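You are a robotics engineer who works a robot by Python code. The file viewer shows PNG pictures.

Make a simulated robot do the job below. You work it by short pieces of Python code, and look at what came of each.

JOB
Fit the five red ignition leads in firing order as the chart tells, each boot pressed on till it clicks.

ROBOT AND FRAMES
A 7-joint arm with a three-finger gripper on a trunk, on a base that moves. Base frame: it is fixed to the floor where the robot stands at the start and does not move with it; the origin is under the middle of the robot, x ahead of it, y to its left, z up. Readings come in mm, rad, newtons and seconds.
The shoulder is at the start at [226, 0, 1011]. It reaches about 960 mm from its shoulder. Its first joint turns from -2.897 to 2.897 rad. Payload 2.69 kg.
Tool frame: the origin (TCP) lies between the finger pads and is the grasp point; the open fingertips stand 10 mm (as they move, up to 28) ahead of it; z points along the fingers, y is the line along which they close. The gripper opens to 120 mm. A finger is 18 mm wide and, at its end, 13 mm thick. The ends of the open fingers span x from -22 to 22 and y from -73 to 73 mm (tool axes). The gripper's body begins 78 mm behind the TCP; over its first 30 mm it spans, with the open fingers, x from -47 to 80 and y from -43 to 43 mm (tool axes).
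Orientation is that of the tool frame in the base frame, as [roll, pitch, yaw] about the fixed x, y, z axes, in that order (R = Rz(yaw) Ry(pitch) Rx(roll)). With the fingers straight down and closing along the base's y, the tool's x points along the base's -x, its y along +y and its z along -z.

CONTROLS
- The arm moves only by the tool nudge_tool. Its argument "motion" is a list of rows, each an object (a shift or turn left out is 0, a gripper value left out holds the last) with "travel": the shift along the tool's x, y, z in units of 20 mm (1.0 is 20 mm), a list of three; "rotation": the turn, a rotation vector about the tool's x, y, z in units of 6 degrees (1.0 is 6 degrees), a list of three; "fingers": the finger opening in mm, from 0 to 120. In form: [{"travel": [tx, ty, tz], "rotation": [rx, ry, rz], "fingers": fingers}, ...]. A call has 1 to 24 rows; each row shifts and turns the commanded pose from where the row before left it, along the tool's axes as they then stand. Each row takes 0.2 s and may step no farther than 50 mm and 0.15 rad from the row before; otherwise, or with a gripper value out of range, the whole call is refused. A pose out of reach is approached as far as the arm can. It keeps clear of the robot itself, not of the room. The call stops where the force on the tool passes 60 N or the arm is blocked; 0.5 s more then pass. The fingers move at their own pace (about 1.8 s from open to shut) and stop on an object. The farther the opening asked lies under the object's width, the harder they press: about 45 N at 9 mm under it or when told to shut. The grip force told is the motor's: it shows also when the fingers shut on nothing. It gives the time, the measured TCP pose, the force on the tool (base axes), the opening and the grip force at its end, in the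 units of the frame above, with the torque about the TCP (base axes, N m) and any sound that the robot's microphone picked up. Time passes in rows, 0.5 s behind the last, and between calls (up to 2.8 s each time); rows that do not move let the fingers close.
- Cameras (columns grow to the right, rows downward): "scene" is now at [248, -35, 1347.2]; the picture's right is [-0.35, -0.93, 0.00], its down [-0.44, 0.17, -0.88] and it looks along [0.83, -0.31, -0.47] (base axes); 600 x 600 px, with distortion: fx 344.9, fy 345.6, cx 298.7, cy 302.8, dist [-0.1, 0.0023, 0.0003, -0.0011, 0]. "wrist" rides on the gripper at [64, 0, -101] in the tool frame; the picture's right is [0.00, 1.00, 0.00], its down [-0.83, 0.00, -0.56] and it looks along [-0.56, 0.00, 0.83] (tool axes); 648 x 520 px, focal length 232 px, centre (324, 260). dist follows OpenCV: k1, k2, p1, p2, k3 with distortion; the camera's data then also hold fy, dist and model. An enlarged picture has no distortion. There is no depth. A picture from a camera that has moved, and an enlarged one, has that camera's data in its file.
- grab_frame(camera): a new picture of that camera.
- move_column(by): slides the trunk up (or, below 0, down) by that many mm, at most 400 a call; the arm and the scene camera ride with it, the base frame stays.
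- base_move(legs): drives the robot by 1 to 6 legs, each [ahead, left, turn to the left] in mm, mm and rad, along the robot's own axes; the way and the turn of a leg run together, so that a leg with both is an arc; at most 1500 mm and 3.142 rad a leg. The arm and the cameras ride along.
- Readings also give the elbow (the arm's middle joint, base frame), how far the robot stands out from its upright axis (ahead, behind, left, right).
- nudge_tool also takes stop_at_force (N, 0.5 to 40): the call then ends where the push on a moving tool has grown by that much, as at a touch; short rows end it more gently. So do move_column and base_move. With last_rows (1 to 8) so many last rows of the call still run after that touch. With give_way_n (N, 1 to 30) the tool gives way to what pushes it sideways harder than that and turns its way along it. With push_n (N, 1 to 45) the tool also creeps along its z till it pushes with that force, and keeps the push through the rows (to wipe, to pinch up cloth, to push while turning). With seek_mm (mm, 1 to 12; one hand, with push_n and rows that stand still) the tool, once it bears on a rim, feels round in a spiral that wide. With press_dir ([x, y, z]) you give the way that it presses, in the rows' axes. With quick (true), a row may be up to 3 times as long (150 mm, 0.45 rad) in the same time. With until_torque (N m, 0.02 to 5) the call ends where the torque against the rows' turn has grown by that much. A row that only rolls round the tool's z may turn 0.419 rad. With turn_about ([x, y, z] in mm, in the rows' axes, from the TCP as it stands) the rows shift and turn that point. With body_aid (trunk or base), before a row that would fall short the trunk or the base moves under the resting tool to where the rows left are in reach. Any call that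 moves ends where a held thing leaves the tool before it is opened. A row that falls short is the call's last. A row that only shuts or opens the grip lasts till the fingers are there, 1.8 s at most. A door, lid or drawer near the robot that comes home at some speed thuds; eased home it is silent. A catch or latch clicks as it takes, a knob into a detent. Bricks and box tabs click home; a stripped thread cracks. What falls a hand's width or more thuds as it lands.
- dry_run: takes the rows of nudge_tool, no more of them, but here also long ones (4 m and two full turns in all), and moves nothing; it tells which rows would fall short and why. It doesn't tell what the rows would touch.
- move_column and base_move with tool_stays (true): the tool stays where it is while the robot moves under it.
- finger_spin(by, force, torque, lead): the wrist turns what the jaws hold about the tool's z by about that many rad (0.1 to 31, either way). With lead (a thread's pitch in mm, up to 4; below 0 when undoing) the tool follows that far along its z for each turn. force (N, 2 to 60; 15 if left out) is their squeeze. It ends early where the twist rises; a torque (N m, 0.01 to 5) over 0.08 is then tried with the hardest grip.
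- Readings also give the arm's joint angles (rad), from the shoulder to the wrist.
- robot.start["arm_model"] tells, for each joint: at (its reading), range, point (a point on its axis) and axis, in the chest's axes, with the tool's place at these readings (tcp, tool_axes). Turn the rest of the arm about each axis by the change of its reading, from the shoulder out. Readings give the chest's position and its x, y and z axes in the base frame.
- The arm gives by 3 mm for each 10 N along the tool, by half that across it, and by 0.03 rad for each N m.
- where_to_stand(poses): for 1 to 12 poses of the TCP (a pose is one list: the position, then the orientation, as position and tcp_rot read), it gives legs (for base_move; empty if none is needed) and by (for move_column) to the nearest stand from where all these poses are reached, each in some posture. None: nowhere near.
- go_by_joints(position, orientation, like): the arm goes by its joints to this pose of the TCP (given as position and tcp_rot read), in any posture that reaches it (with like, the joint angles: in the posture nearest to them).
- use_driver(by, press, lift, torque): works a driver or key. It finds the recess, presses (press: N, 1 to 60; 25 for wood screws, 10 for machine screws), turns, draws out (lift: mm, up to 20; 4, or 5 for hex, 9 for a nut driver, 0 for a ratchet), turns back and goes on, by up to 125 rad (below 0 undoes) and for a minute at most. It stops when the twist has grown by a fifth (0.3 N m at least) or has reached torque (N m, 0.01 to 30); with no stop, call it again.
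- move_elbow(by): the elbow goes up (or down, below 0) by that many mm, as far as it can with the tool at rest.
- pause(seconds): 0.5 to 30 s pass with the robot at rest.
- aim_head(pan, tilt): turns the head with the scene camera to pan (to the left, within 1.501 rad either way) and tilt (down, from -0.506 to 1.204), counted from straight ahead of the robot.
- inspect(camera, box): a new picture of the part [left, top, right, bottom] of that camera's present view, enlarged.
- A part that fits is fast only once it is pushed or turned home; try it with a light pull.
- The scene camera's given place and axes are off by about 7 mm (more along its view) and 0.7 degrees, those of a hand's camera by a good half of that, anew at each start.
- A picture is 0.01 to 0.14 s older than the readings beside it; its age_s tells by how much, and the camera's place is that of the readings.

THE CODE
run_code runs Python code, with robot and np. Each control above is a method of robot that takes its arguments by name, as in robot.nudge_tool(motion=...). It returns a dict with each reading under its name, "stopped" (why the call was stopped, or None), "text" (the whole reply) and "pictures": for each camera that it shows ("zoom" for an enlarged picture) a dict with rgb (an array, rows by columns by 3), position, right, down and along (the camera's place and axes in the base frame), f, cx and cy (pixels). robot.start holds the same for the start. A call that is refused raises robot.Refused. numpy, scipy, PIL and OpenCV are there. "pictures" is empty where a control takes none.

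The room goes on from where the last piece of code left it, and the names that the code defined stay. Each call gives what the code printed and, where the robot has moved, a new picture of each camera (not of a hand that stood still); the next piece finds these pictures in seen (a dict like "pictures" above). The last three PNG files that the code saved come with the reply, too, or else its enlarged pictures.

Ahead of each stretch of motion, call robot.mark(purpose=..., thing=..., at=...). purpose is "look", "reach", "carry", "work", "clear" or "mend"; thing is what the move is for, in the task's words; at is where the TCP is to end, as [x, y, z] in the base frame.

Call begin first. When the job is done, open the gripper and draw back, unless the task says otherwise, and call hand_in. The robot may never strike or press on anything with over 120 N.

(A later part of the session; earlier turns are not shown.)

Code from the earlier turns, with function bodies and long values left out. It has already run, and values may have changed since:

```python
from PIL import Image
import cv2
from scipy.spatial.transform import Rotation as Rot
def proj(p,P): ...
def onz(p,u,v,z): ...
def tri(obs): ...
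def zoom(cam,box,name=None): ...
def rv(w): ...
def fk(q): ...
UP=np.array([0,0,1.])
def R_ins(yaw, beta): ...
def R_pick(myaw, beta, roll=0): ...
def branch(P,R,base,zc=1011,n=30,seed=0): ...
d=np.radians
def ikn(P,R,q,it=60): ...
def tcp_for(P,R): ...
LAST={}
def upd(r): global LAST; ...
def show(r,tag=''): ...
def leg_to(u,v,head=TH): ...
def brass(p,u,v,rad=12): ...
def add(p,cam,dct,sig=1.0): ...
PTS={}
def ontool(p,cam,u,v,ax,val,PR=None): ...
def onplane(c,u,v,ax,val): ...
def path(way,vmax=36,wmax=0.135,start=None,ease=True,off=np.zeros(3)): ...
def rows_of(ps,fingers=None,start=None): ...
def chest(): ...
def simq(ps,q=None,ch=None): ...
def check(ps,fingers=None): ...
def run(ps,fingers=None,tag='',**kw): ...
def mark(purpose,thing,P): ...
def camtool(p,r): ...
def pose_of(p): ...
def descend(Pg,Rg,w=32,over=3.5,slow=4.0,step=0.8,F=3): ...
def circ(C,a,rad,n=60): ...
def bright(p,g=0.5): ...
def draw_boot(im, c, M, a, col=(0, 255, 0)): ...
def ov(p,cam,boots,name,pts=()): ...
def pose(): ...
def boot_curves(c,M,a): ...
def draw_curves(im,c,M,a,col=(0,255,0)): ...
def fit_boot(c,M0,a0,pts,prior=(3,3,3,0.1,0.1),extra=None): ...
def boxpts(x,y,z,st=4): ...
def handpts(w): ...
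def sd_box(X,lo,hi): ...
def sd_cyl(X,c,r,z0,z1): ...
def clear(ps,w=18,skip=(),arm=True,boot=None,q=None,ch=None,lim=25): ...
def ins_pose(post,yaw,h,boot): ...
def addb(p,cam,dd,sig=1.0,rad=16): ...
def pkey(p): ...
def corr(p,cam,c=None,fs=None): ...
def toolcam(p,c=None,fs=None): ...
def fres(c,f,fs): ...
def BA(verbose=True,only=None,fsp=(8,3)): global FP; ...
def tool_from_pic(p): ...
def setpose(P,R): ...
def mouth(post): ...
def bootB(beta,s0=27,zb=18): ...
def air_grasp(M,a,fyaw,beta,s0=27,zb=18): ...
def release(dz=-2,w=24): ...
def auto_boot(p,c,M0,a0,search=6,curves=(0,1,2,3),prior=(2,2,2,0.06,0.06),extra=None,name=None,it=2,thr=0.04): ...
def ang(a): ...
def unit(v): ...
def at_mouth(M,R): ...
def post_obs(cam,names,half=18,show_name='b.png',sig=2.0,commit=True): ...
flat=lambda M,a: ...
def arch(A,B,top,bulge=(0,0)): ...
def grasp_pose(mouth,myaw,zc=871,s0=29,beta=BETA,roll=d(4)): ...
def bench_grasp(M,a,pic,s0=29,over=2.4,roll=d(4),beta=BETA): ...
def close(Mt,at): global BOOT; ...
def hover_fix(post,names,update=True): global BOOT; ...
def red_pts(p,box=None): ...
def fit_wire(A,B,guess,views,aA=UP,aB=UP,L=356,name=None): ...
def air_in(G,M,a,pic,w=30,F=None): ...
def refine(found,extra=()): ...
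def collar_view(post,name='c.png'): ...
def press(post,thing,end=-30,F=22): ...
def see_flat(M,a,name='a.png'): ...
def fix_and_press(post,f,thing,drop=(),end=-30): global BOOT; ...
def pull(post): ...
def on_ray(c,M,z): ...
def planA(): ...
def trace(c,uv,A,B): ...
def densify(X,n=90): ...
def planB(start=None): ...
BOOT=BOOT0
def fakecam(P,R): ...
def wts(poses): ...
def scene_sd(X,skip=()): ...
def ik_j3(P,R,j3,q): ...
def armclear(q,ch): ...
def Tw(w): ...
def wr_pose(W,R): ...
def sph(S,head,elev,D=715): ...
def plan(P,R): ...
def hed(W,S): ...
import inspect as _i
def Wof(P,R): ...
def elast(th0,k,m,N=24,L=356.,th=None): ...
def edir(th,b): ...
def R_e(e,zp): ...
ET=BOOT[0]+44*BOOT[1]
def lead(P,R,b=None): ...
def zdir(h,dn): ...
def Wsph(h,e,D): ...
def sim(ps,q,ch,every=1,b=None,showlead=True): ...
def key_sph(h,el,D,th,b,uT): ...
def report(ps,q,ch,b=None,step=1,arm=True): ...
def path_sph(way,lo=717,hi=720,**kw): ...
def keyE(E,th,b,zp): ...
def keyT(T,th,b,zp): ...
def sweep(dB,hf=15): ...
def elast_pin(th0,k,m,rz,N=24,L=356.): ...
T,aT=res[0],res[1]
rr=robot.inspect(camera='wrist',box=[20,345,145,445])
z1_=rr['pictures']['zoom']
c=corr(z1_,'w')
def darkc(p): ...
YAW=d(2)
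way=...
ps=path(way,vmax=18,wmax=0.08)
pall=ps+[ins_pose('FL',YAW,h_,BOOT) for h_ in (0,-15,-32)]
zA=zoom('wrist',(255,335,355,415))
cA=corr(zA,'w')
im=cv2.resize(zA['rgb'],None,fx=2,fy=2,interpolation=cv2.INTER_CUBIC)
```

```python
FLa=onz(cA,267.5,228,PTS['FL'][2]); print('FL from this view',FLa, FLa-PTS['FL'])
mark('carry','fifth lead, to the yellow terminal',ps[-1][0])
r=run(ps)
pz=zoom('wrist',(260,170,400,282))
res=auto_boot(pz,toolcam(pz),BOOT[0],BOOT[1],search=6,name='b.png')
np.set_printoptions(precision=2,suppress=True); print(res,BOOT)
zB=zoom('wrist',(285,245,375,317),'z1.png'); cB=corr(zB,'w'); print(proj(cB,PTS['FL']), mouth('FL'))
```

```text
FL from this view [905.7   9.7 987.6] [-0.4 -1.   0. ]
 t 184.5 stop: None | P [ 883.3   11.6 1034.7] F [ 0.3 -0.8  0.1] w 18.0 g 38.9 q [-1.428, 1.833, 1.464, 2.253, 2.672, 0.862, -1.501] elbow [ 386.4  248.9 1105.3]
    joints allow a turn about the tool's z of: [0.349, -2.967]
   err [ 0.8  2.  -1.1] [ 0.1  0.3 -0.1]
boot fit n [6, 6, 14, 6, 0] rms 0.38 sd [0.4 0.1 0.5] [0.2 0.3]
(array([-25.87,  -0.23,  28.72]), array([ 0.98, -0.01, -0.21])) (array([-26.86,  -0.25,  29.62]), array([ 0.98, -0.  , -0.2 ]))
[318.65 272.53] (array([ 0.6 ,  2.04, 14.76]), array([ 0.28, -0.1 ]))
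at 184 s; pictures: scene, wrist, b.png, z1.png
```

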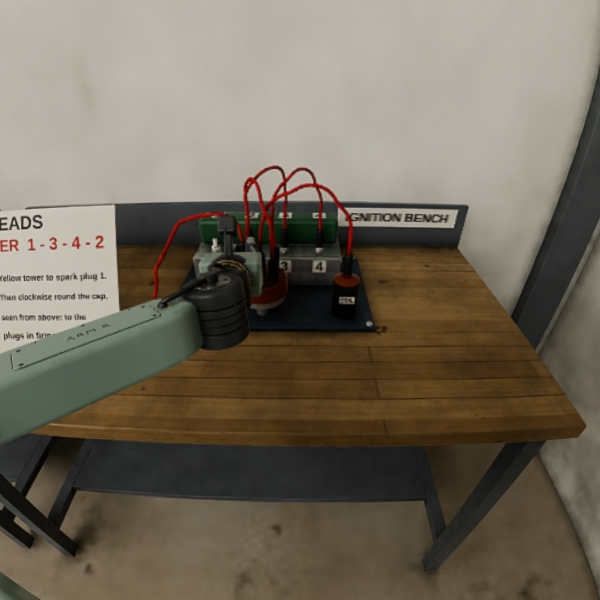

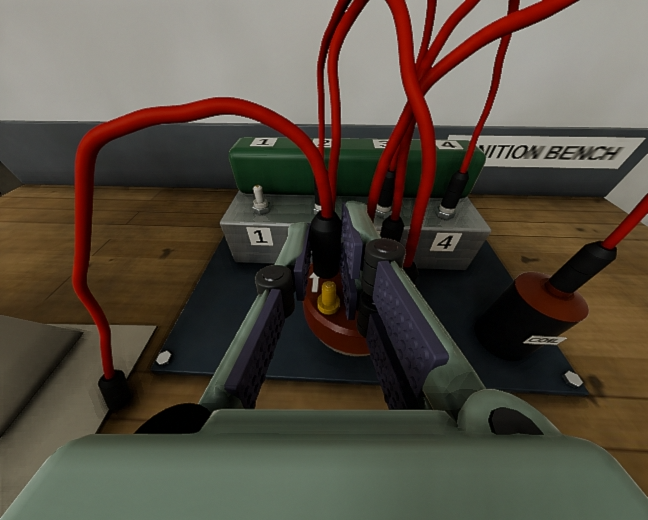

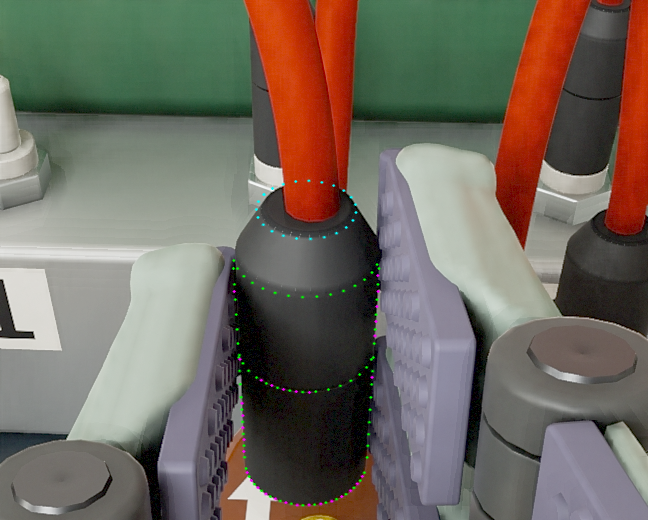

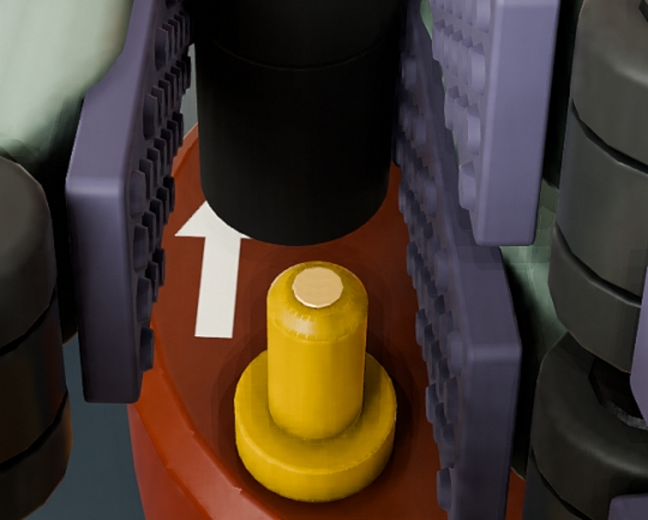

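```python
cw=corr(seen['wrist'],'w'); print('tail',onz(cw,117,400,864), onz(cw,108,376,905))
print('FL on z',onz(cB,317.8,287,PTS['FL'][2])-PTS['FL'])
print('tri',tri([(cA,267.5,228),(cB,317.8,287)]), PTS['FL'])
PT0={k:v.copy() for k,v in PTS.items()}
o=hover_fix('FL',['FL','p1'],update=False); print(o)
```

```text
tail [852.12 214.93 864.  ] [861.52 202.38 905.  ]
FL on z [-1.86  0.05  0.  ]
tri (array([912.64,  10.56, 976.65]), [0.2, 0.2]) [906.07  10.71 987.58]
FL pred [323.73 259.99] seen [322.8 270.8]
p1 pred [324.2  260.18] seen [325.9  268.75]
boot fit n [10, 8, 14, 6, 0] rms 0.24 sd [0.2 0.  0.3] [0.2 0.2]
in hand now [-26.7   -0.3   29.66] [  0.11 -11.63] was [-26.86  -0.25  29.62] [ -0.05 -11.63]
({'FL': ({'position': array([ 744.8, -282.1, 1118.9]), 'right': array([-0.33, -0.94,  0.  ]), 'down': array([-0.68,  0.24, -0.7 ]), 'along': array([ 0.66, -0.23, -0.72]), 'f': 1390.1, 'cx': 292.2, 'cy': 123.6, 'age_s': 0.015, 'rgb': array([[[117, 119, 115],
        [116, 118, 114],
        [119, 120, 116],
        ...,
        [ 63,  55,  49],
        [ 63,  54,  48],
        [ 62,  53,  47]],

       [[117, 119, 115],
        [118, 120, 116],
        [116, 119, 113],
        ...,
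        [ 63,  54,  48],
        [ 63,  54,  48],
        [ 63,  54,  48]],

       [[119, 120, 116],
        [116, 119, 114],
        [119, 122, 116],
        ...,
        [ 64,  54,  49],
        [ 64,  55,  49],
        [ 63,  53,  48]],

       ...,

       [[ 32,  29,  35],
        [ 33,  30,  36],
        [ 31,  28,  34],
        ...,
        [ 40,  38,  51],
        [ 41,  39,  51],
        [ 40,  39,  51]],

       [[ 32,  28,  35],
        [ 32,  28,  35],
        [ 32,  28,  35],
        ...,
        [ 41,  39,  53],
        [ 39,  38,  51],
        [ 39,  38,  51]],

       [[ 32,  26,  34],
        [ 32,  28,  35],
        [ 32,  28,  35],
        ...,
        [ 44,  42,  55],
        [ 39,  37,  50],
        [ 38,  37,  50]]], shape=(520, 648, 3), dtype=uint8)}, array([322.8, 270.8])), 'p1': ({'position': array([ 744.8, -282.1, 1118.9]), 'right': array([-0.33, -0.94,  0.  ]), 'down': array([-0.68,  0.24, -0.7 ]), 'along': array([ 0.66, -0.23, -0.72]), 'f': 1390.1, 'cx': 725.8, 'cy': 710.1, 'age_s': 0.015, 'rgb': array([[[ 55,  58,  59],
        [ 55,  59,  59],
        [ 56,  60,  59],
        ...,
        [113,   4,   1],
        [111,   3,   0],
        [109,   3,   0]],

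       [[ 56,  58,  60],
        [ 55,  58,  59],
        [ 55,  58,  58],
        ...,
        [114,   3,   0],
        [112,   4,   0],
        [110,   3,   0]],

       [[ 55,  58,  58],
        [ 55,  59,  59],
        [ 55,  59,  59],
        ...,
        [116,   4,   0],
        [113,   4,   0],
        [112,   4,   0]],

       ...,

       [[ 75,  56,  28],
        [ 76,  58,  30],
        [ 77,  59,  30],
        ...,
        [  0,   0,   0],
        [  0,   0,   0],
        [  0,   0,   0]],

       [[ 75,  57,  28],
        [ 75,  57,  28],
        [ 77,  58,  30],
        ...,
        [  0,   0,   0],
        [  1,   0,   0],
        [  0,   0,   0]],

       [[ 76,  59,  28],
        [ 76,  58,  28],
        [ 76,  57,  28],
        ...,
        [  0,   0,   0],
        [  1,   0,   0],
        [  0,   0,   0]]], shape=(520, 648, 3), dtype=uint8)}, array([325.9 , 268.75]))}, {'position': array([ 744.8, -282.1, 1118.9]), 'right': array([-0.33, -0.94,  0.  ]), 'down': array([-0.68,  0.24, -0.7 ]), 'along': array([ 0.66, -0.23, -0.72]), 'f': 231.8, 'cx': 324.0, 'cy': 260.0, 'age_s': 0.015, 'rgb': array([[[160, 158, 150],
        [161, 159, 150],
        [160, 158, 150],
        ...,
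        [163, 163, 155],
        [162, 162, 155],
        [162, 161, 155]],

       [[159, 157, 149],
        [160, 157, 149],
        [161, 159, 151],
        ...,
        [164, 163, 155],
        [164, 163, 156],
        [162, 162, 155]],

       [[160, 156, 150],
        [160, 157, 150],
        [160, 157, 149],
        ...,
        [164, 163, 155],
        [163, 162, 155],
        [162, 161, 154]],

       ...,

       [[101, 102,  87],
        [160, 167, 151],
        [138, 149, 133],
        ...,
        [ 89, 103,  86],
        [ 88, 103,  86],
        [ 87, 103,  86]],

       [[165, 172, 158],
        [141, 151, 136],
        [129, 142, 126],
        ...,
        [ 88, 102,  85],
        [ 88, 103,  85],
        [ 88, 103,  87]],

       [[135, 146, 130],
        [128, 141, 124],
        [126, 139, 123],
        ...,
        [ 88, 103,  86],
        [ 89, 104,  87],
        [ 89, 104,  88]]], shape=(520, 648, 3), dtype=uint8)})
at 184 s; pictures: b.png, a.png
```

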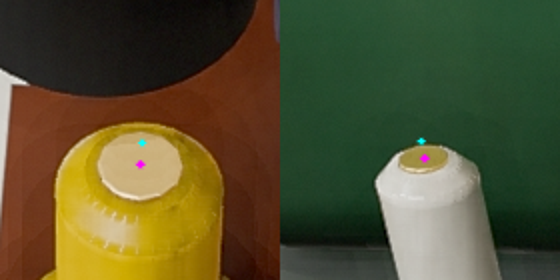

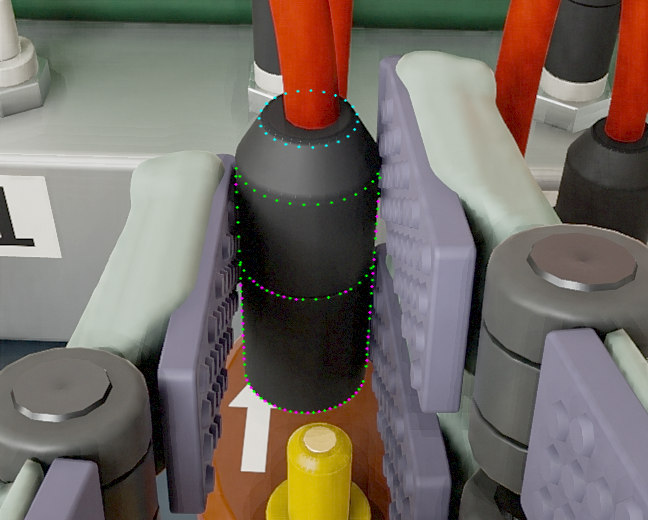

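```python
np.set_printoptions(precision=1,suppress=True,linewidth=160)
zT=zoom('wrist',(0,290,200,450)); Image.fromarray(bright(zT['rgb']) if 1 else zT['rgb']).save('z1.png'); cT=corr(zT,'w')
print('strut corner',onz(cw,81,331,865),'foot corner',onz(cw,156,326,865),'foot edge',onz(cw,97,432,865),'strut edge',onz(cw,3,432,865))
Tm=np.array([852.,215,864]); aT=unit(np.array([861.5,202.4,905])-Tm)
for hd_ in (20,35,50,65):
    for be_ in (25,37,50):
        G=air_grasp(Tm,UP*1.0,d(hd_),d(be_),31,18)
        pre=(G[0]-45*G[1][:,2],G[1])
        print(hd_,be_,end=' '); clear([pre,G],34,skip=('FL',),lim=30)
```

```text
Traceback (most recent call last):
  File "code124", line 2, in <module>
    zT=zoom('wrist',(0,290,200,450)); Image.fromarray(bright(zT['rgb']) if 1 else zT['rgb']).save('z1.png'); cT=corr(zT,'w')
                                                      ~~~~~~^^^^^^^^^^^
  File "code20", line 6, in bright
    def bright(p,g=0.5): return (255*(np.asarray(p['rgb'])/255.)**g).astype('uint8').copy()
                                                 ~^^^^^^^
IndexError: only integers, slices (`:`), ellipsis (`...`), numpy.newaxis (`None`) and integer or boolean arrays are valid indices
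at 184 s; pictures: 429_zoom.png
```

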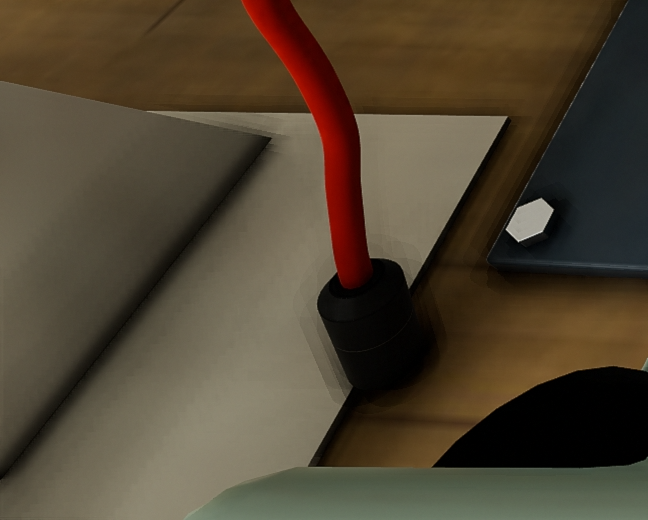

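```python
cT=corr(zT,'w')
print('strut corner',onz(cw,81,331,865),'foot corner',onz(cw,156,326,865),'foot edge',onz(cw,97,432,865),'strut edge',onz(cw,3,432,865))
pts=[(0,320,312),(0,335,350),(0,349,380),(1,408,275),(1,417,310),(2,365,392),(2,395,385),(3,345,351),(3,375,348),(3,402,328),(4,330,319),(4,360,315),(4,390,295)]
res=fit_boot(cT,np.array([852.,213,863]),UP*1.0,pts,prior=(20,20,1.5,0.4,0.4)); Tm,aT=res[0],res[1]; print(Tm,np.round(aT,2).tolist(),res[2])
for hd_ in (20,35,50,65):
    for be_ in (25,37,50):
        G=air_grasp(Tm,aT,d(hd_),d(be_),31,18)
        pre=(G[0]-45*G[1][:,2],G[1])
        print(hd_,be_,G[0],end=' '); clear([pre,G],34,skip=('FL',),lim=30)
```

```text
strut corner [920.9 304.3 865. ] foot corner [930.3 218.6 865. ] foot edge [826.6 215.5 865. ] strut edge [823.7 299.9 865. ]
[851.3 211.2 864.2] [0.26, -0.23, 0.94] [ 0.7 -0.8  0.   2.3  0.1 -0.3 -1.   1.1  1.9 -0.3  1.2 -0.5 -2.3]
20 25 [846.7 196.1 903.1] clear: [(-0.3, 'fing', 'bench', 1), (1.8, 'fing', 'plate', 1), (7.3, 'fing', 'bolt', 1), (11.1, 'fing', 'chart', 1), (26.4, 'body', 'chart', 1)]
  ik ok True min margin [1.31, 0.09, 0.79, 0.35, 0.47, 1.01, 1.69] end [-1.47, 2.01, 1.78, 2.09, 2.39, 0.97, -1.29] elbow [ 370.  231. 1155.]
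20 37 [849.3 196.1 905.8] clear: [(1.2, 'fing', 'bench', 1), (3.2, 'fing', 'plate', 1), (6.3, 'fing', 'bolt', 1), (12.3, 'fing', 'chart', 1), (19.1, 'body', 'chart', 1)]
  ik ok True min margin [1.4, 0.0, 0.79, 0.51, 0.85, 0.98, 1.9] end [-1.38, 2.1, 1.77, 1.97, 2.01, 1.0, -1.09] elbow [ 393.  212. 1181.]
20 50 [852.6 196.6 908.1] clear: [(3.8, 'fing', 'bench', 1), (4.2, 'fing', 'plate', 1), (4.8, 'fing', 'bolt', 1), (12.8, 'body', 'chart', 1), (13.4, 'fing', 'chart', 1)]
  ik ok True min margin [1.54, 0.0, 0.8, 0.73, 1.16, 0.82, 2.14] end [-1.28, 2.1, 1.77, 1.78, 1.7, 1.15, -0.87] elbow [ 425.  199. 1182.]
35 25 [848.4 192.7 901.7] clear: [(-2.2, 'fing', 'plate', 1), (-1.3, 'fing', 'bench', 1), (4.0, 'fing', 'bolt', 1), (21.5, 'fing', 'chart', 1)]
  ik ok True min margin [1.51, 0.15, 0.77, 0.37, 0.4, 0.62, 1.5] end [-1.32, 1.96, 1.8, 2.08, 2.46, 1.31, -1.47] elbow [ 417.  225. 1136.]
35 37 [850.8 193.1 904.6] clear: [(-1.1, 'fing', 'plate', 1), (-0.2, 'fing', 'bench', 1), (3.6, 'fing', 'bolt', 1), (21.1, 'fing', 'chart', 1)]
  ik ok True min margin [1.57, 0.04, 0.76, 0.53, 0.74, 0.69, 1.62] end [-1.26, 2.06, 1.8, 1.95, 2.12, 1.26, -1.36] elbow [ 432.  203. 1170.]
35 50 [853.8 194.1 907.2] clear: [(0.3, 'fing', 'plate', 1), (2.0, 'fing', 'bench', 1), (2.3, 'fing', 'bolt', 1), (21.2, 'fing', 'chart', 1), (26.4, 'body', 'chart', 1)]
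  ik ok True min margin [1.66, 0.0, 0.75, 0.74, 1.06, 0.66, 1.83] end [-1.18, 2.1, 1.81, 1.77, 1.8, 1.3, -1.17] elbow [ 453.  186. 1181.]
50 25 [851.  189.9 900.4] clear: [(-5.1, 'fing', 'plate', 1), (-1.7, 'fing', 'bench', 1), (3.2, 'fing', 'bolt', 1), (19.3, 'fing', 'chart', 1), (25.1, 'body', 'bench', 1)]
  ik ok True min margin [1.7, 0.23, 0.73, 0.48, 0.38, 0.3, 1.36] end [-1.16, 1.9, 1.84, 1.99, 2.48, 1.61, -1.6] elbow [ 469.  210. 1115.]
50 37 [853.1 190.7 903.4] clear: [(-3.8, 'fing', 'plate', 1), (-1.0, 'fing', 'bench', 1), (3.4, 'fing', 'bolt', 1), (21.4, 'fing', 'chart', 1)]
  ik ok True min margin [1.73, 0.13, 0.75, 0.61, 0.68, 0.39, 1.44] end [-1.13, 1.98, 1.81, 1.88, 2.18, 1.54, -1.53] elbow [ 475.  195. 1144.]
50 50 [855.6 192.2 906.2] clear: [(-2.8, 'fing', 'plate', 1), (0.8, 'fing', 'bench', 1), (3.7, 'fing', 'bolt', 1), (21.4, 'fing', 'chart', 1)]
  ik ok True min margin [1.79, 0.06, 0.73, 0.81, 0.99, 0.46, 1.59] end [-1.08, 2.05, 1.83, 1.71, 1.87, 1.49, -1.4] elbow [ 485.  177. 1165.]
65 25 [854.1 187.9 899. ] clear: [(-6.0, 'fing', 'plate', 1), (-1.5, 'fing', 'bench', 1), (2.8, 'fing', 'bolt', 1), (15.1, 'body', 'bench', 1), (15.8, 'fing', 'chart', 1), (21.0, 'body', 'plate', 1)]
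  ik ok True min margin [1.85, 0.32, 0.7, 0.65, 0.38, 0.05, 1.27] end [-1.01, 1.83, 1.87, 1.85, 2.49, 1.85, -1.7] elbow [ 515.  187. 1090.]
65 37 [855.9 188.9 902.2] clear: [(-5.6, 'fing', 'plate', 1), (-1.2, 'fing', 'bench', 1), (2.7, 'fing', 'bolt', 1), (18.8, 'fing', 'chart', 1)]
  ik ok True min margin [1.86, 0.24, 0.74, 0.76, 0.64, 0.14, 1.31] end [-1.0, 1.9, 1.83, 1.75, 2.22, 1.78, -1.66] elbow [ 515.  179. 1114.]
65 50 [857.9 190.7 905.2] clear: [(-5.8, 'fing', 'plate', 1), (0.2, 'fing', 'bench', 1), (2.7, 'fing', 'bolt', 1), (20.6, 'fing', 'chart', 1), (23.0, 'wrist', 'w4', 0)]
  ik ok True min margin [1.88, 0.16, 0.75, 0.93, 0.92, 0.23, 1.41] end [-0.98, 1.96, 1.82, 1.61, 1.95, 1.71, -1.57] elbow [ 518.  168. 1135.]
at 184 s; pictures: none, as the robot has not moved
```

```python
Ew=PTS['FL']; rel=Tm-Ew; print(np.hypot(*rel[:2]),np.degrees(np.arctan2(rel[1],rel[0])))
for hf in (22,27,32):
    print('FL heading',hf,end=' '); clear([ins_pose('FL',d(hf),h_,BOOT) for h_ in (26,15,0,-22)],18,skip=('FL',),boot=BOOT,lim=12)
    Rr=Rot.from_euler('z',hf-2,degrees=True).as_matrix(); T2=Ew+Rr@rel; a2_=Rr@aT; print('  tail',T2)
    for hd_ in (15,30,45):
        G=air_grasp(T2,a2_,d(hd_),d(37),32,18); pre=(G[0]-45*G[1][:,2],G[1])
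        print('   ',hd_,G[0],end=' '); clear([pre,G],34,skip=('FL',),lim=40)
```

```text
207.81180901589744 105.26717561619446
FL heading 22 clear: [(2.5, 'fing', 'w3', 3), (4.3, 'fing', 'CT', 3), (5.1, 'boot', 'cap', 3), (10.5, 'fing', 'cap', 3)]
  ik ok True min margin [1.68, 0.26, 0.98, 0.31, 0.11, 0.58, 1.27] end [-1.16, 1.85, 1.59, 2.26, 2.75, 1.43, -1.73] elbow [ 472.  212. 1105.]
  tail [786.1 180.4 864.2]
    15 [786.9 170.7 908.4] clear: [(5.8, 'fing', 'bench', 1), (17.2, 'fing', 'chart', 1)]
  ik ok True min margin [1.2, 0.0, 0.93, 0.39, 1.06, 1.01, 2.04] end [-1.57, 2.12, 1.64, 2.11, 1.8, 0.96, -0.96] elbow [ 335.  218. 1192.]
    30 [788.2 167.3 907.4] clear: [(3.4, 'fing', 'bench', 1), (18.2, 'fing', 'chart', 1)]
  ik ok True min margin [1.37, 0.0, 0.9, 0.38, 0.92, 0.74, 1.71] end [-1.44, 2.11, 1.67, 2.13, 1.94, 1.22, -1.29] elbow [ 377.  212. 1188.]
    45 [790.4 164.6 906.3] clear: [(1.6, 'fing', 'bench', 1), (16.2, 'fing', 'chart', 1)]
  ik ok True min margin [1.58, 0.03, 0.84, 0.44, 0.88, 0.47, 1.45] end [-1.28, 2.08, 1.72, 2.08, 1.99, 1.48, -1.53] elbow [ 426.  202. 1178.]
FL heading 27 clear: [(2.0, 'fing', 'w3', 3), (3.5, 'fing', 'CT', 3), (5.1, 'boot', 'cap', 3), (10.5, 'fing', 'cap', 3), (11.4, 'fing', 'w4', 0)]
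  ik ok True min margin [1.75, 0.25, 0.96, 0.34, 0.14, 0.46, 1.23] end [-1.09, 1.86, 1.6, 2.23, 2.72, 1.54, -1.77] elbow [ 492.  197. 1110.]
  tail [771.7 169.3 864.2]
    15 [773.  160.9 908.6] clear: [(6.7, 'fing', 'bench', 1), (22.9, 'fing', 'chart', 1)]
  ik ok True min margin [1.16, 0.0, 0.96, 0.36, 1.1, 1.01, 2.04] end [-1.61, 2.12, 1.61, 2.15, 1.77, 0.96, -0.97] elbow [ 325.  217. 1195.]
    30 [774.4 157.5 907.8] clear: [(4.1, 'fing', 'bench', 1), (21.1, 'fing', 'chart', 1)]
  ik ok True min margin [1.34, 0.0, 0.93, 0.35, 0.96, 0.73, 1.7] end [-1.47, 2.11, 1.64, 2.16, 1.9, 1.23, -1.31] elbow [ 368.  213. 1191.]
    45 [776.5 154.7 906.7] clear: [(2.1, 'fing', 'bench', 1), (22.8, 'fing', 'chart', 1)]
  ik ok True min margin [1.55, 0.02, 0.87, 0.41, 0.92, 0.46, 1.43] end [-1.3, 2.09, 1.69, 2.11, 1.94, 1.49, -1.55] elbow [ 419.  202. 1182.]
FL heading 32 clear: [(2.0, 'fing', 'w3', 3), (3.1, 'fing', 'CT', 3), (5.1, 'boot', 'cap', 3), (9.6, 'fing', 'w4', 0), (10.4, 'fing', 'FR', 3), (10.5, 'fing', 'cap', 3)]
  ik ok True min margin [1.82, 0.24, 0.95, 0.38, 0.17, 0.36, 1.2] end [-1.02, 1.87, 1.62, 2.19, 2.69, 1.65, -1.8] elbow [ 511.  183. 1113.]
  tail [758.4 157.  864.2]
    15 [760.  149.9 908.8] clear: [(7.6, 'fing', 'bench', 1), (31.2, 'fing', 'chart', 1)]
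  ik ok True min margin [1.13, 0.0, 0.99, 0.33, 1.13, 1.0, 2.03] end [-1.64, 2.13, 1.58, 2.19, 1.73, 0.96, -0.98] elbow [ 315.  216. 1197.]
    30 [761.5 146.5 908.1] clear: [(4.9, 'fing', 'bench', 1), (31.4, 'fing', 'chart', 1)]
  ik ok True min margin [1.31, 0.0, 0.96, 0.31, 0.99, 0.72, 1.68] end [-1.49, 2.12, 1.6, 2.2, 1.87, 1.24, -1.32] elbow [ 360.  213. 1193.]
    45 [763.6 143.6 907.1] clear: [(2.7, 'fing', 'bench', 1), (34.9, 'fing', 'chart', 1)]
  ik ok True min margin [1.53, 0.02, 0.9, 0.37, 0.96, 0.45, 1.42] end [-1.32, 2.09, 1.66, 2.15, 1.91, 1.5, -1.57] elbow [ 413.  203. 1184.]
at 184 s; pictures: none, as the robot has not moved
```

```python
YAW=d(30)
def hov(yaw,h,dxy=(0,0)):
    P_,R_=ins_pose('FL',d(yaw),h,BOOT); return P_+np.array([dxy[0],dxy[1],0]),R_
way=[hov(9,25,(-2,2)),hov(23,26,(-3,2)),hov(30,20,(-2,0.5)),hov(30,14,(-1.5,0))]
ps=path(way,vmax=10,wmax=0.07,off=BOOT[0])
clear(ps,18,boot=BOOT,lim=15)
dr=robot.dry_run(motion=rows_of(ps))['text']; print(len(ps),dr[:200])
if 'every row is in reach' in dr:
    mark('mend','fifth lead, free end away from the chart',ps[-1][0])
    r=run(ps)
    cw=corr(seen['wrist'],'w')
    f,full=hover_fix('FL',['FL'],update=False)
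    print(mouth('FL'))
```

```text
clear: [(4.2, 'fing', 'w3', 8), (8.6, 'fing', 'CT', 8), (11.9, 'fing', 'w4', 8), (13.5, 'fing', 'FR', 8), (14.0, 'boot', 'FL', 8)]
  ik ok True min margin [1.45, 0.23, 1.03, 0.3, 0.2, 0.42, 1.25] end [-1.07, 1.93, 1.54, 2.19, 2.62, 1.59, -1.76] elbow [ 494.  186. 1135.]
9 every row is in reach
 t 186.6 stop: None | P [ 885.9    0.1 1035.5] F [ 0.1 -0.3  0.4] w 18.0 g 38.8 q [-1.072, 1.925, 1.532, 2.185, 2.625, 1.585, -1.747] elbow [ 491.5  188.2 1130.4]
    joints allow a turn about the tool's z of: [4.887, -1.571]
   err [1.6 1.5 1.6] [ 0.1 -0.3 -0. ]
FL pred [324.3 260.1] seen [325.1 261.6]
boot fit n [5, 7, 14, 13, 0] rms 0.32 sd [0.3 0.1 0.3] [0.1 0.2]
in hand now [-26.8  -0.3  29.8] [  0.1 -11.6] was [-26.9  -0.3  29.6] [ -0.1 -11.6]
(array([ 0.3,  1.5, 15.7]), array([-0.3, -0.1]))
at 187 s; pictures: scene, wrist, b.png, a.png
```

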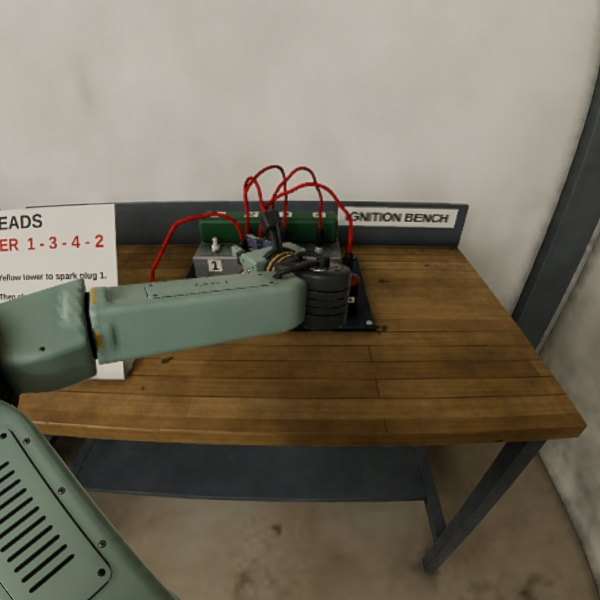

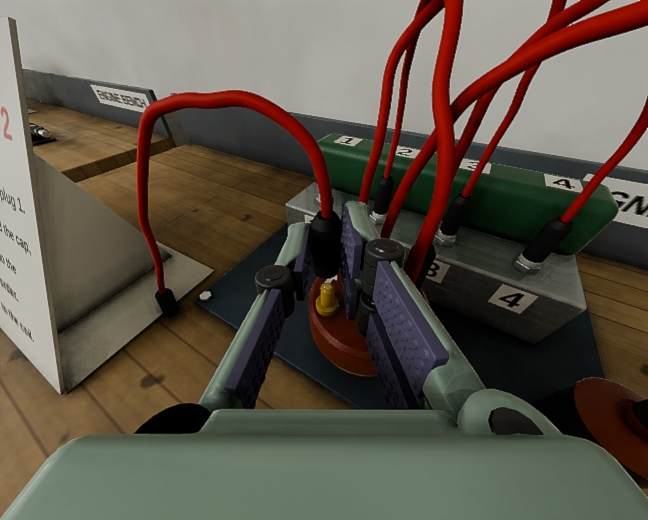

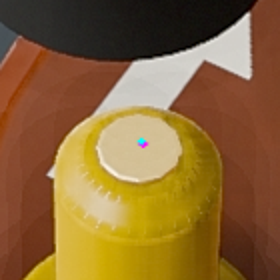

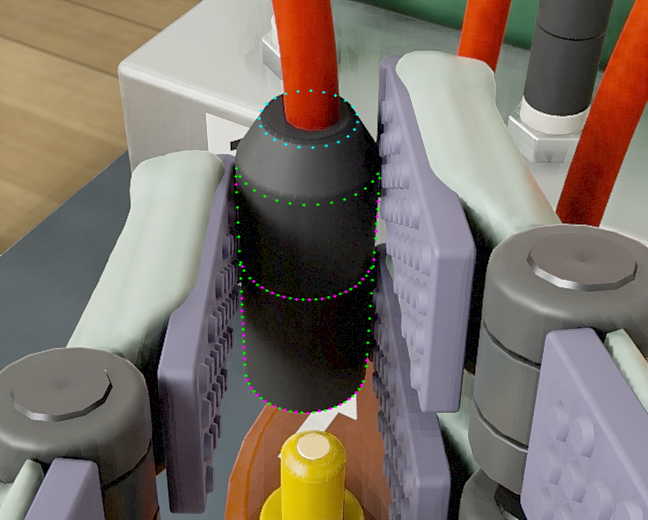

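```python
print('tail',onz(cw,169,308,864))
way=[hov(30,38,(-10,0)),hov(30,66,(-32,-6))]
ps=path(way,vmax=16,wmax=0.07,off=BOOT[0])
clear(ps,18,boot=BOOT,lim=15)
dr=robot.dry_run(motion=rows_of(ps))['text']; print(len(ps),dr[:200])
if 'every row is in reach' in dr:
    mark('mend','fifth lead, free end away from the chart',ps[-1][0])
    r=run(ps)
```

```text
tail [956.3 216.3 864. ]
clear: [(6.2, 'fing', 'w3', 0), (12.9, 'fing', 'CT', 0), (12.9, 'fing', 'w4', 0)]
  ik ok True min margin [1.73, 0.18, 1.05, 0.33, 0.26, 0.38, 1.26] end [-1.13, 1.99, 1.37, 2.24, 2.49, 1.63, -1.69] elbow [ 471.  189. 1158.]
6 every row is in reach
 t 188.4 stop: None | P [ 852.6   -8.  1085.6] F [ 0.8  0.1 -0.5] w 18.0 g 38.3 q [-1.131, 1.984, 1.379, 2.25, 2.496, 1.632, -1.702] elbow [ 470.4  186.9 1158.1]
    joints allow a turn about the tool's z of: [4.712, -1.745]
   err [-1.2 -0.6 -0.3] [ 0.1 -0.2 -0.1]
at 188 s; pictures: scene, wrist
```

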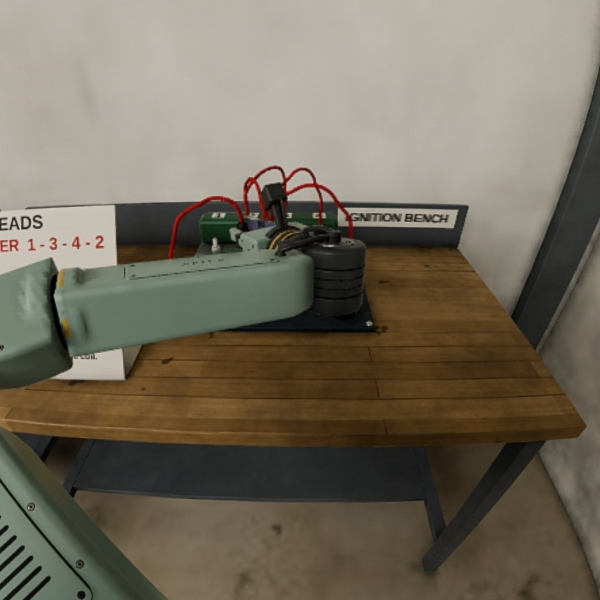

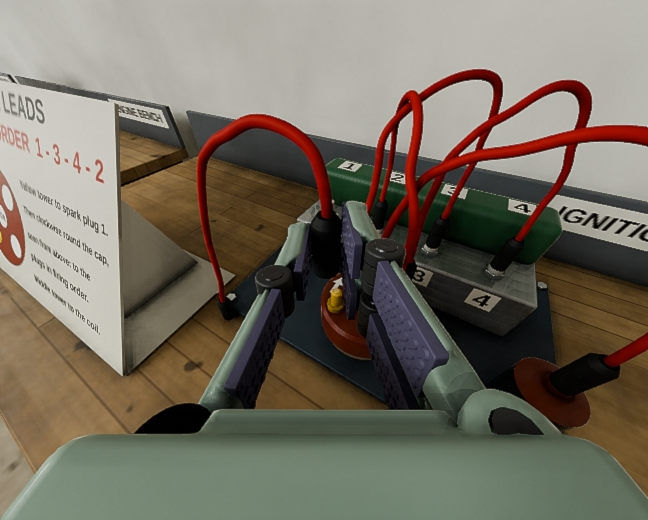

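```python
w=robot.grab_frame(camera='wrist')['pictures']['wrist']; cw=corr(w,'w')
zT=zoom('wrist',(185,270,275,342)); Image.fromarray(bright(zT)).save('z1.png'); cT=corr(zT,'w')
for z_ in (863,872,880,900): print(z_,onz(cw,229,314,z_))
P1,R1=pose(); print(P1+R1@ET, R1@BOOT[1])
```

```text
863 [872.  171.7 863. ]
872 [869.3 165.3 872. ]
880 [866.9 159.6 880. ]
900 [860.9 145.4 900. ]
[ 872.8    4.  1097.4] [-0. -0.  1.]
at 189 s; pictures: z1.png
```

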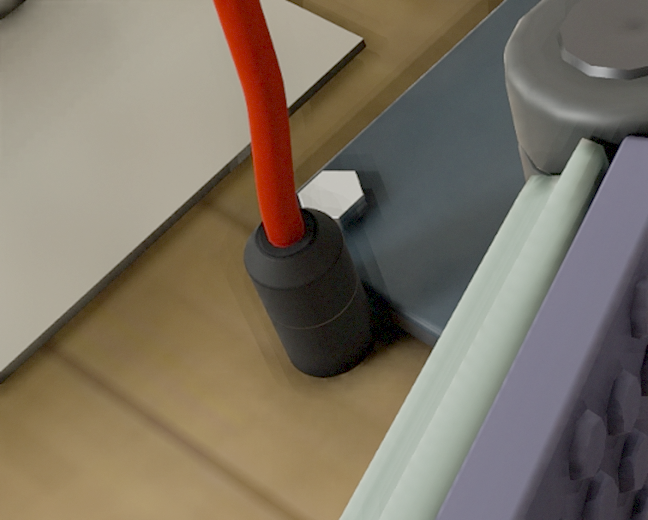

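```python
pts=[(0,249,275),(0,268,315),(0,289,355),(1,348,252),(1,360,285),(1,369,315),(2,303,372),(2,325,377),(2,352,367),(3,285,324),(3,305,328),(3,335,319),(3,352,300),(4,262,284),(4,285,289),(4,315,281),(4,335,262)]
res=fit_boot(cT,np.array([866.,165,875]),UP*1.0,pts,prior=(30,30,30,0.4,0.4)); Tm,aT=res[0],res[1]; print(Tm,np.round(aT,2).tolist(),res[2],res[3])
E=P1+R1@ET; rel=Tm-E; print(rel,np.hypot(*rel[:2]),np.degrees(np.arctan2(rel[1],rel[0])))
```

```text
[872.9 172.4 852.8] [-0.01, -0.13, 0.99] [-1.2 -0.9  1.2  0.4  0.2 -1.8 -0.6 -0.1 -1.1 -0.7  0.9  2.4  1.6 -0.6 -1.  -0.6 -0.7] [0.7 1.8 2.7 0.  0. ]
[   0.1  168.4 -244.5] 168.41057169972416 89.96651016444652
at 189 s; pictures: none, as the robot has not moved
```

```python
qn=np.array(LAST['joint angles']); ch=chest()
way=[keyE((858,-6,1120),168,146,zdir(30,12)),keyE((838,-24,1138),153,146,zdir(30,12)),keyE((828,-30,1128),150,146,zdir(30,12))]
psA=path(way,vmax=20,wmax=0.09)
for (P_,R_),o in zip(psA,simq(psA)): print((P_+R_@ET).round(),o[0],np.round(o[1],2).tolist())
clear(psA,18,boot=BOOT,lim=25)
dr=robot.dry_run(motion=rows_of(psA))['text']; print(len(psA),dr[:300])
way=[keyE((830,-30,1090),151,146,zdir(30,12)),keyE((845,-20,1062),160,146,zdir(29,12)),keyE((880,2,1052),174,146,zdir(26,12)),hov(24,14)]
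psB=path(way,vmax=20,wmax=0.09,start=psA[-1])
for (P_,R_),o in zip(psB,simq(psA+psB)[len(psA):]): print((P_+R_@ET).round(),o[0],np.round(o[1],2).tolist())
clear(psA+psB,18,boot=BOOT,lim=25)
dr=robot.dry_run(motion=rows_of(psA+psB))['text']; print(len(psB),dr[:300])
```

```text
[ 870.    2. 1103.] True [-1.12, 1.98, 1.37, 2.25, 2.51, 1.65, -1.74]
[ 864.   -2. 1112.] True [-1.11, 1.97, 1.36, 2.26, 2.54, 1.7, -1.81]
[ 858.   -6. 1120.] True [-1.09, 1.96, 1.35, 2.27, 2.57, 1.74, -1.88]
[ 853.  -11. 1127.] True [-1.06, 1.96, 1.34, 2.28, 2.59, 1.79, -1.95]
[ 847.  -16. 1134.] True [-1.03, 1.95, 1.34, 2.28, 2.61, 1.85, -2.01]
[ 841.  -22. 1138.] True [-0.99, 1.94, 1.34, 2.28, 2.63, 1.91, -2.08]
[ 833.  -27. 1133.] True [-0.96, 1.93, 1.35, 2.29, 2.65, 1.97, -2.15]
[ 828.  -30. 1128.] True [-0.95, 1.92, 1.36, 2.31, 2.67, 2.0, -2.18]
clear: [(24.0, 'fing', 'w4', 0)]
  ik ok True min margin [1.74, 0.18, 1.2, 0.26, 0.2, 0.01, 0.82] end [-0.95, 1.92, 1.36, 2.31, 2.67, 2.0, -2.18] elbow [ 524.  161. 1139.]
8 every row is in reach
[ 828.  -30. 1118.] True [-0.95, 1.92, 1.39, 2.32, 2.68, 2.0, -2.19]
[ 829.  -30. 1099.] True [-0.94, 1.9, 1.44, 2.33, 2.71, 2.0, -2.22]
[ 833.  -29. 1081.] True [-0.95, 1.9, 1.48, 2.35, 2.73, 1.98, -2.21]
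[ 841.  -23. 1066.] True [-0.98, 1.9, 1.52, 2.35, 2.74, 1.9, -2.16]
[ 849.  -17. 1060.] True [-1.03, 1.92, 1.53, 2.35, 2.73, 1.82, -2.1]
[ 859.  -10. 1057.] True [-1.07, 1.93, 1.53, 2.34, 2.71, 1.73, -2.03]
[ 871.   -3. 1054.] True [-1.11, 1.95, 1.53, 2.32, 2.68, 1.64, -1.95]
[ 884.    4. 1051.] True [-1.14, 1.96, 1.53, 2.29, 2.66, 1.54, -1.87]
[ 899.    9. 1047.] True [-1.15, 1.97, 1.54, 2.25, 2.64, 1.46, -1.8]
[ 906.   11. 1046.] True [-1.15, 1.98, 1.55, 2.23, 2.63, 1.42, -1.77]
clear: [(3.4, 'fing', 'w3', 17), (9.1, 'fing', 'CT', 17), (13.4, 'fing', 'w4', 17), (14.0, 'boot', 'FL', 17), (14.8, 'fing', 'FR', 17), (16.9, 'boot', 'w3', 17), (18.4, 'boot', 'CT', 17), (20.3, 'fing', 'FL', 17)]
  ik ok True min margin [1.71, 0.18, 1.02, 0.21, 0.12, 0.0, 0.78] end [-1.15, 1.98, 1.55, 2.23, 2.63, 1.42, -1.77] elbow [ 468.  196. 1150.]
10 every row is in reach
at 189 s; pictures: scene, wrist
```

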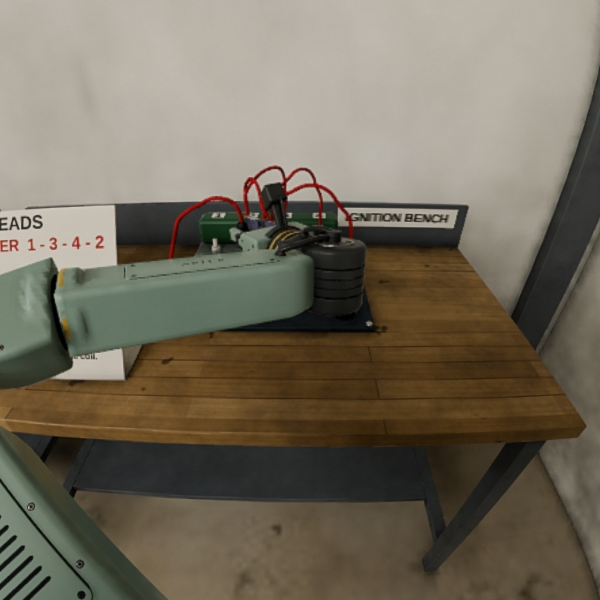

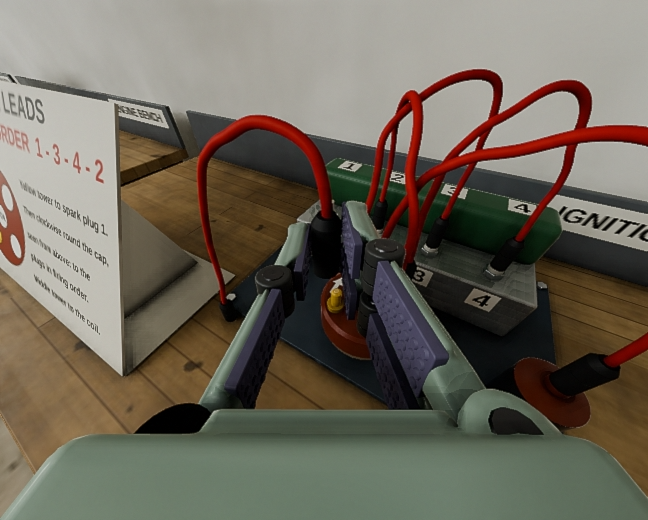

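```python
way=[keyE((860,-4,1126),168,146,zdir(28,12)),keyE((843,-20,1150),155,146,zdir(25,12)),keyE((835,-28,1156),150,146,zdir(24,12))]
psA=path(way,vmax=20,wmax=0.1)
clear(psA,18,boot=BOOT,lim=25)
dr=robot.dry_run(motion=rows_of(psA))['text']; print(len(psA),dr[:300])
if 'every row is in reach' in dr:
    mark('mend','fifth lead, free end away from the chart',psA[-1][0])
    r=run(psA)
```

```text
clear: [(24.0, 'fing', 'w4', 0)]
  ik ok True min margin [1.73, 0.19, 1.2, 0.25, 0.17, 0.14, 0.9] end [-1.03, 1.93, 1.3, 2.32, 2.7, 1.87, -2.11] elbow [ 502.  177. 1143.]
7 every row is in reach
 t 191.2 stop: None | P [ 824.4  -45.7 1142.3] F [ 0.4 -0.  -0.6] w 18.0 g 38.0 q [-1.023, 1.927, 1.307, 2.311, 2.7, 1.866, -2.101] elbow [ 502.5  175.2 1144.2]
    joints allow a turn about the tool's z of: [5.236, -1.047]
   err [ 3.1 -0.6  0.9] [0.1 0.1 0.1]
at 191 s; pictures: scene, wrist
```

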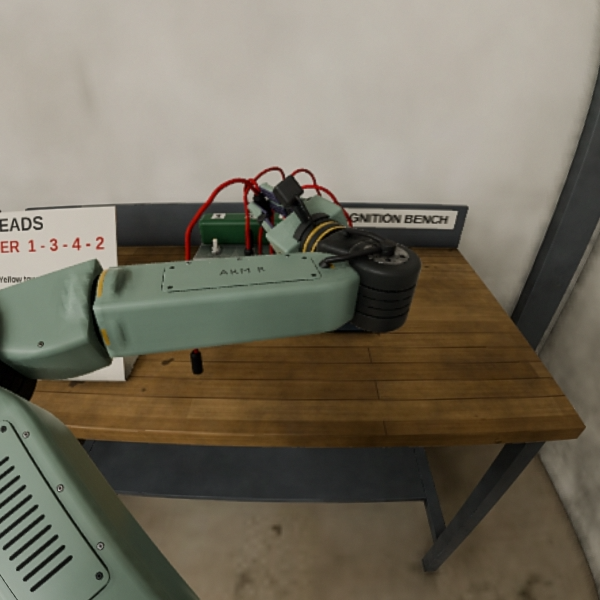

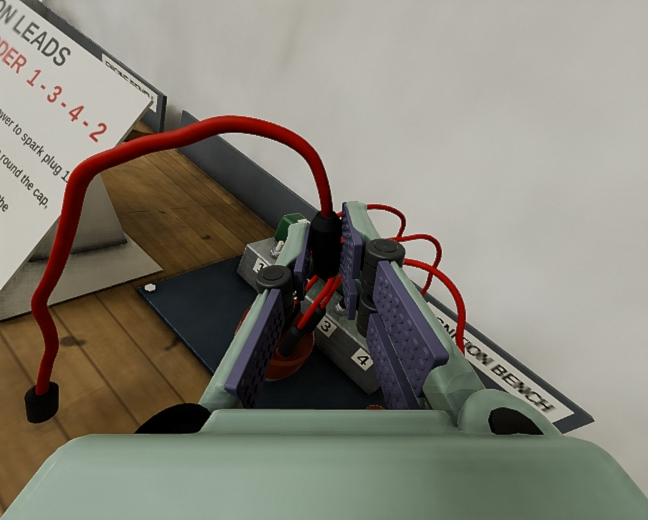

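```python
zT=zoom('wrist',(0,360,100,440)); Image.fromarray(bright(zT)).save('z1.png'); cT=corr(zT,'w')
zS=zoom('scene',(170,335,225,390)); Image.fromarray(bright(zS)).save('z2.png'); cS=corr(zS,'s')
```

```text
at 194 s; pictures: z1.png, z2.png
```

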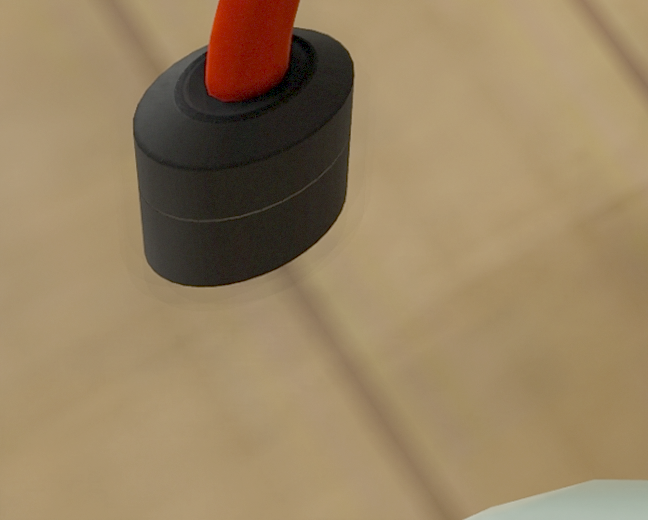

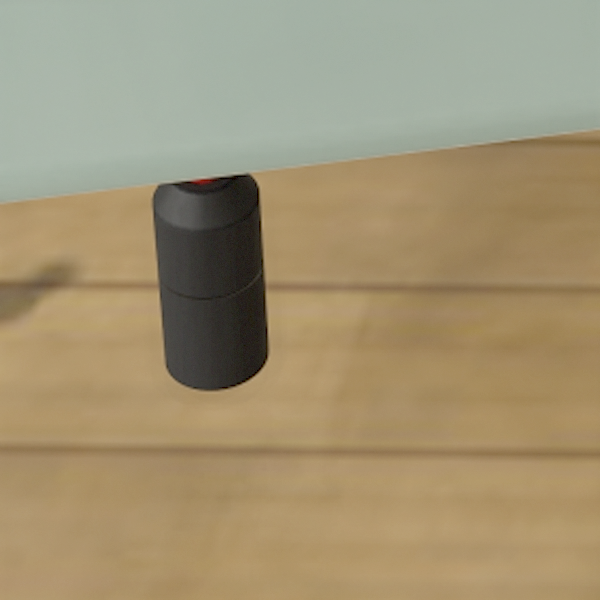

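```python
Tm,er=tri([(cT,245,222),(cS,217,352)]); Te,er2=tri([(cT,247,76),(cS,203,172)])
P1,R1=pose(); E=P1+R1@ET; rel=Tm-E
print(Tm,er,Te,er2,np.linalg.norm(Te-Tm),rel,np.hypot(*rel[:2]),np.degrees(np.arctan2(rel[1],rel[0])))
rel=Tm-PTS['FL']; print('from FL',np.hypot(*rel[:2]),np.degrees(np.arctan2(rel[1],rel[0])))
```

```text
[749.9  98.8 890.3] [0.5, 0.5] [752.5  94.4 932.4] [0.1, 0.1] 42.435451789859115 [ -88.2  127.4 -266.6] 154.93890735555095 124.68668700627059
from FL 179.31679380490553 150.56117116794607
at 194 s; pictures: none, as the robot has not moved
```

```python
YAW=d(13)
way=[keyE((828,0,1132),150,146,zdir(23,12)),keyE((845,7,1095),153,146,zdir(22,12)),keyE((872,10,1068),164,146,zdir(19,12)),keyE((895,11,1054),175,146,zdir(15,12)),hov(13,14,(-0.5,0))]
psB=path(way,vmax=18,wmax=0.085)
clear(psB,18,boot=BOOT,lim=15)
dr=robot.dry_run(motion=rows_of(psB+[hov(13,0),hov(13,-32)]))['text']; print(len(psB),dr[:300])
if 'every row is in reach' in dr:
    mark('carry','fifth lead, to the yellow terminal',psB[-1][0])
    r=run(psB)
    f,full=hover_fix('FL',['FL'],update=False)
    print(mouth('FL'))
```

```text
clear: [(5.6, 'fing', 'w3', 12), (13.7, 'fing', 'CT', 12), (14.0, 'boot', 'FL', 12)]
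  ik ok True min margin [1.55, 0.19, 1.03, 0.16, 0.0, 0.15, 0.87] end [-1.31, 1.98, 1.54, 2.27, 2.69, 1.13, -1.74] elbow [ 421.  217. 1154.]
13 every row is in reach
 t 196.7 stop: None | P [ 882.1    6.6 1034.5] F [-0.6 -0.2 -1.3] w 18.0 g 37.8 q [-1.304, 1.88, 1.494, 2.272, 2.691, 1.173, -1.639] elbow [ 426.9  229.9 1123.7]
    joints allow a turn about the tool's z of: [0.349, -2.094]
   err [-0.5  1.5  0.6] [-0.1  0.1  0.1]
FL pred [324.8 260.1] seen [322.8 260.8]
boot fit n [2, 8, 13, 11, 0] rms 0.2 sd [0.3 0.1 0.3] [0.2 0.2]
in hand now [-26.8  -0.3  29.7] [  0.  -11.7] was [-26.9  -0.3  29.6] [ -0.1 -11.6]
(array([-1.1,  1.5, 14.5]), array([0.1, 0.1]))
at 197 s; pictures: scene, wrist, b.png, a.png
```

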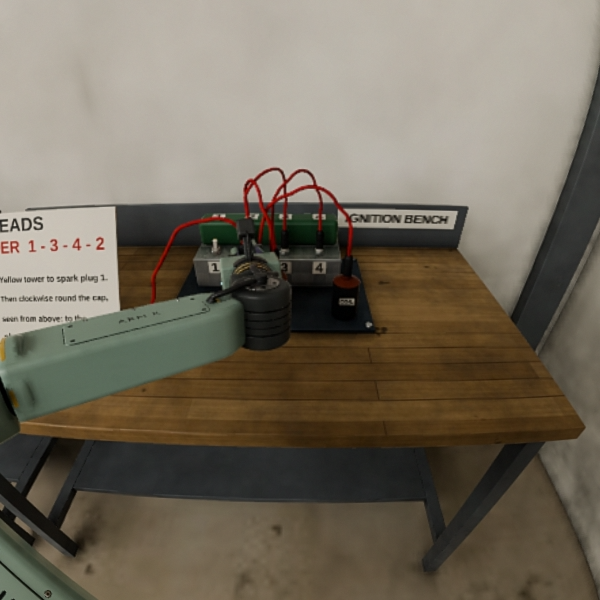

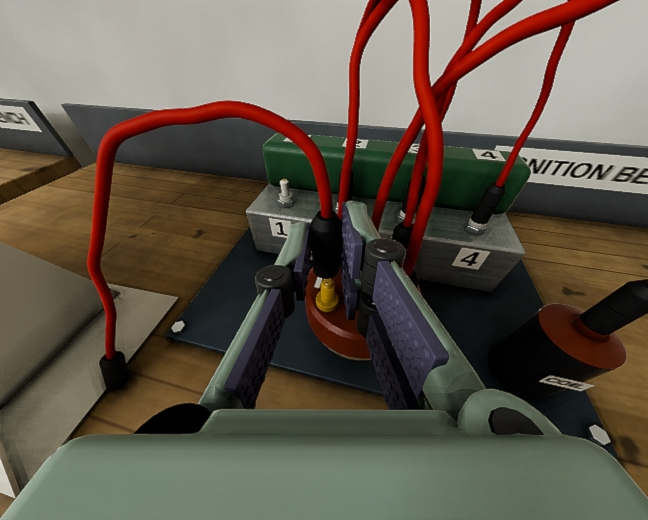

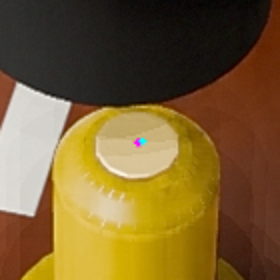

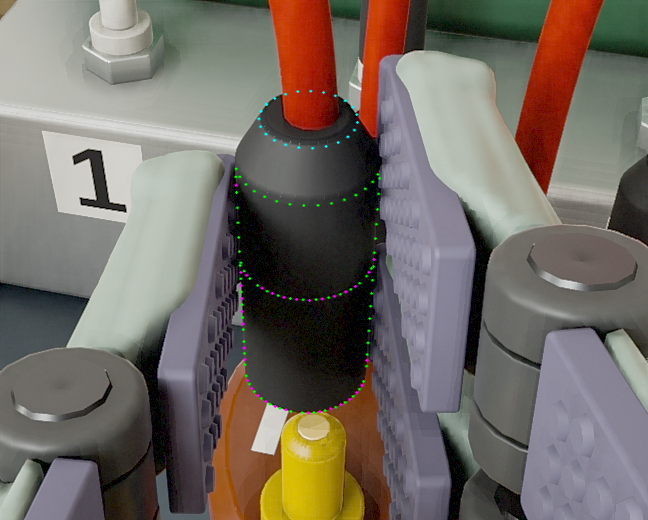

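```python
w=robot.grab_frame(camera='wrist')['pictures']['wrist']; cw=corr(w,'w')
zT=zoom('wrist',(60,325,180,421)); Image.fromarray(bright(zT)).save('z1.png'); cT=corr(zT,'w')
print(onz(cw,116,378,863))
```

```text
[829.4 218.3 863. ]
at 197 s; pictures: z1.png
```

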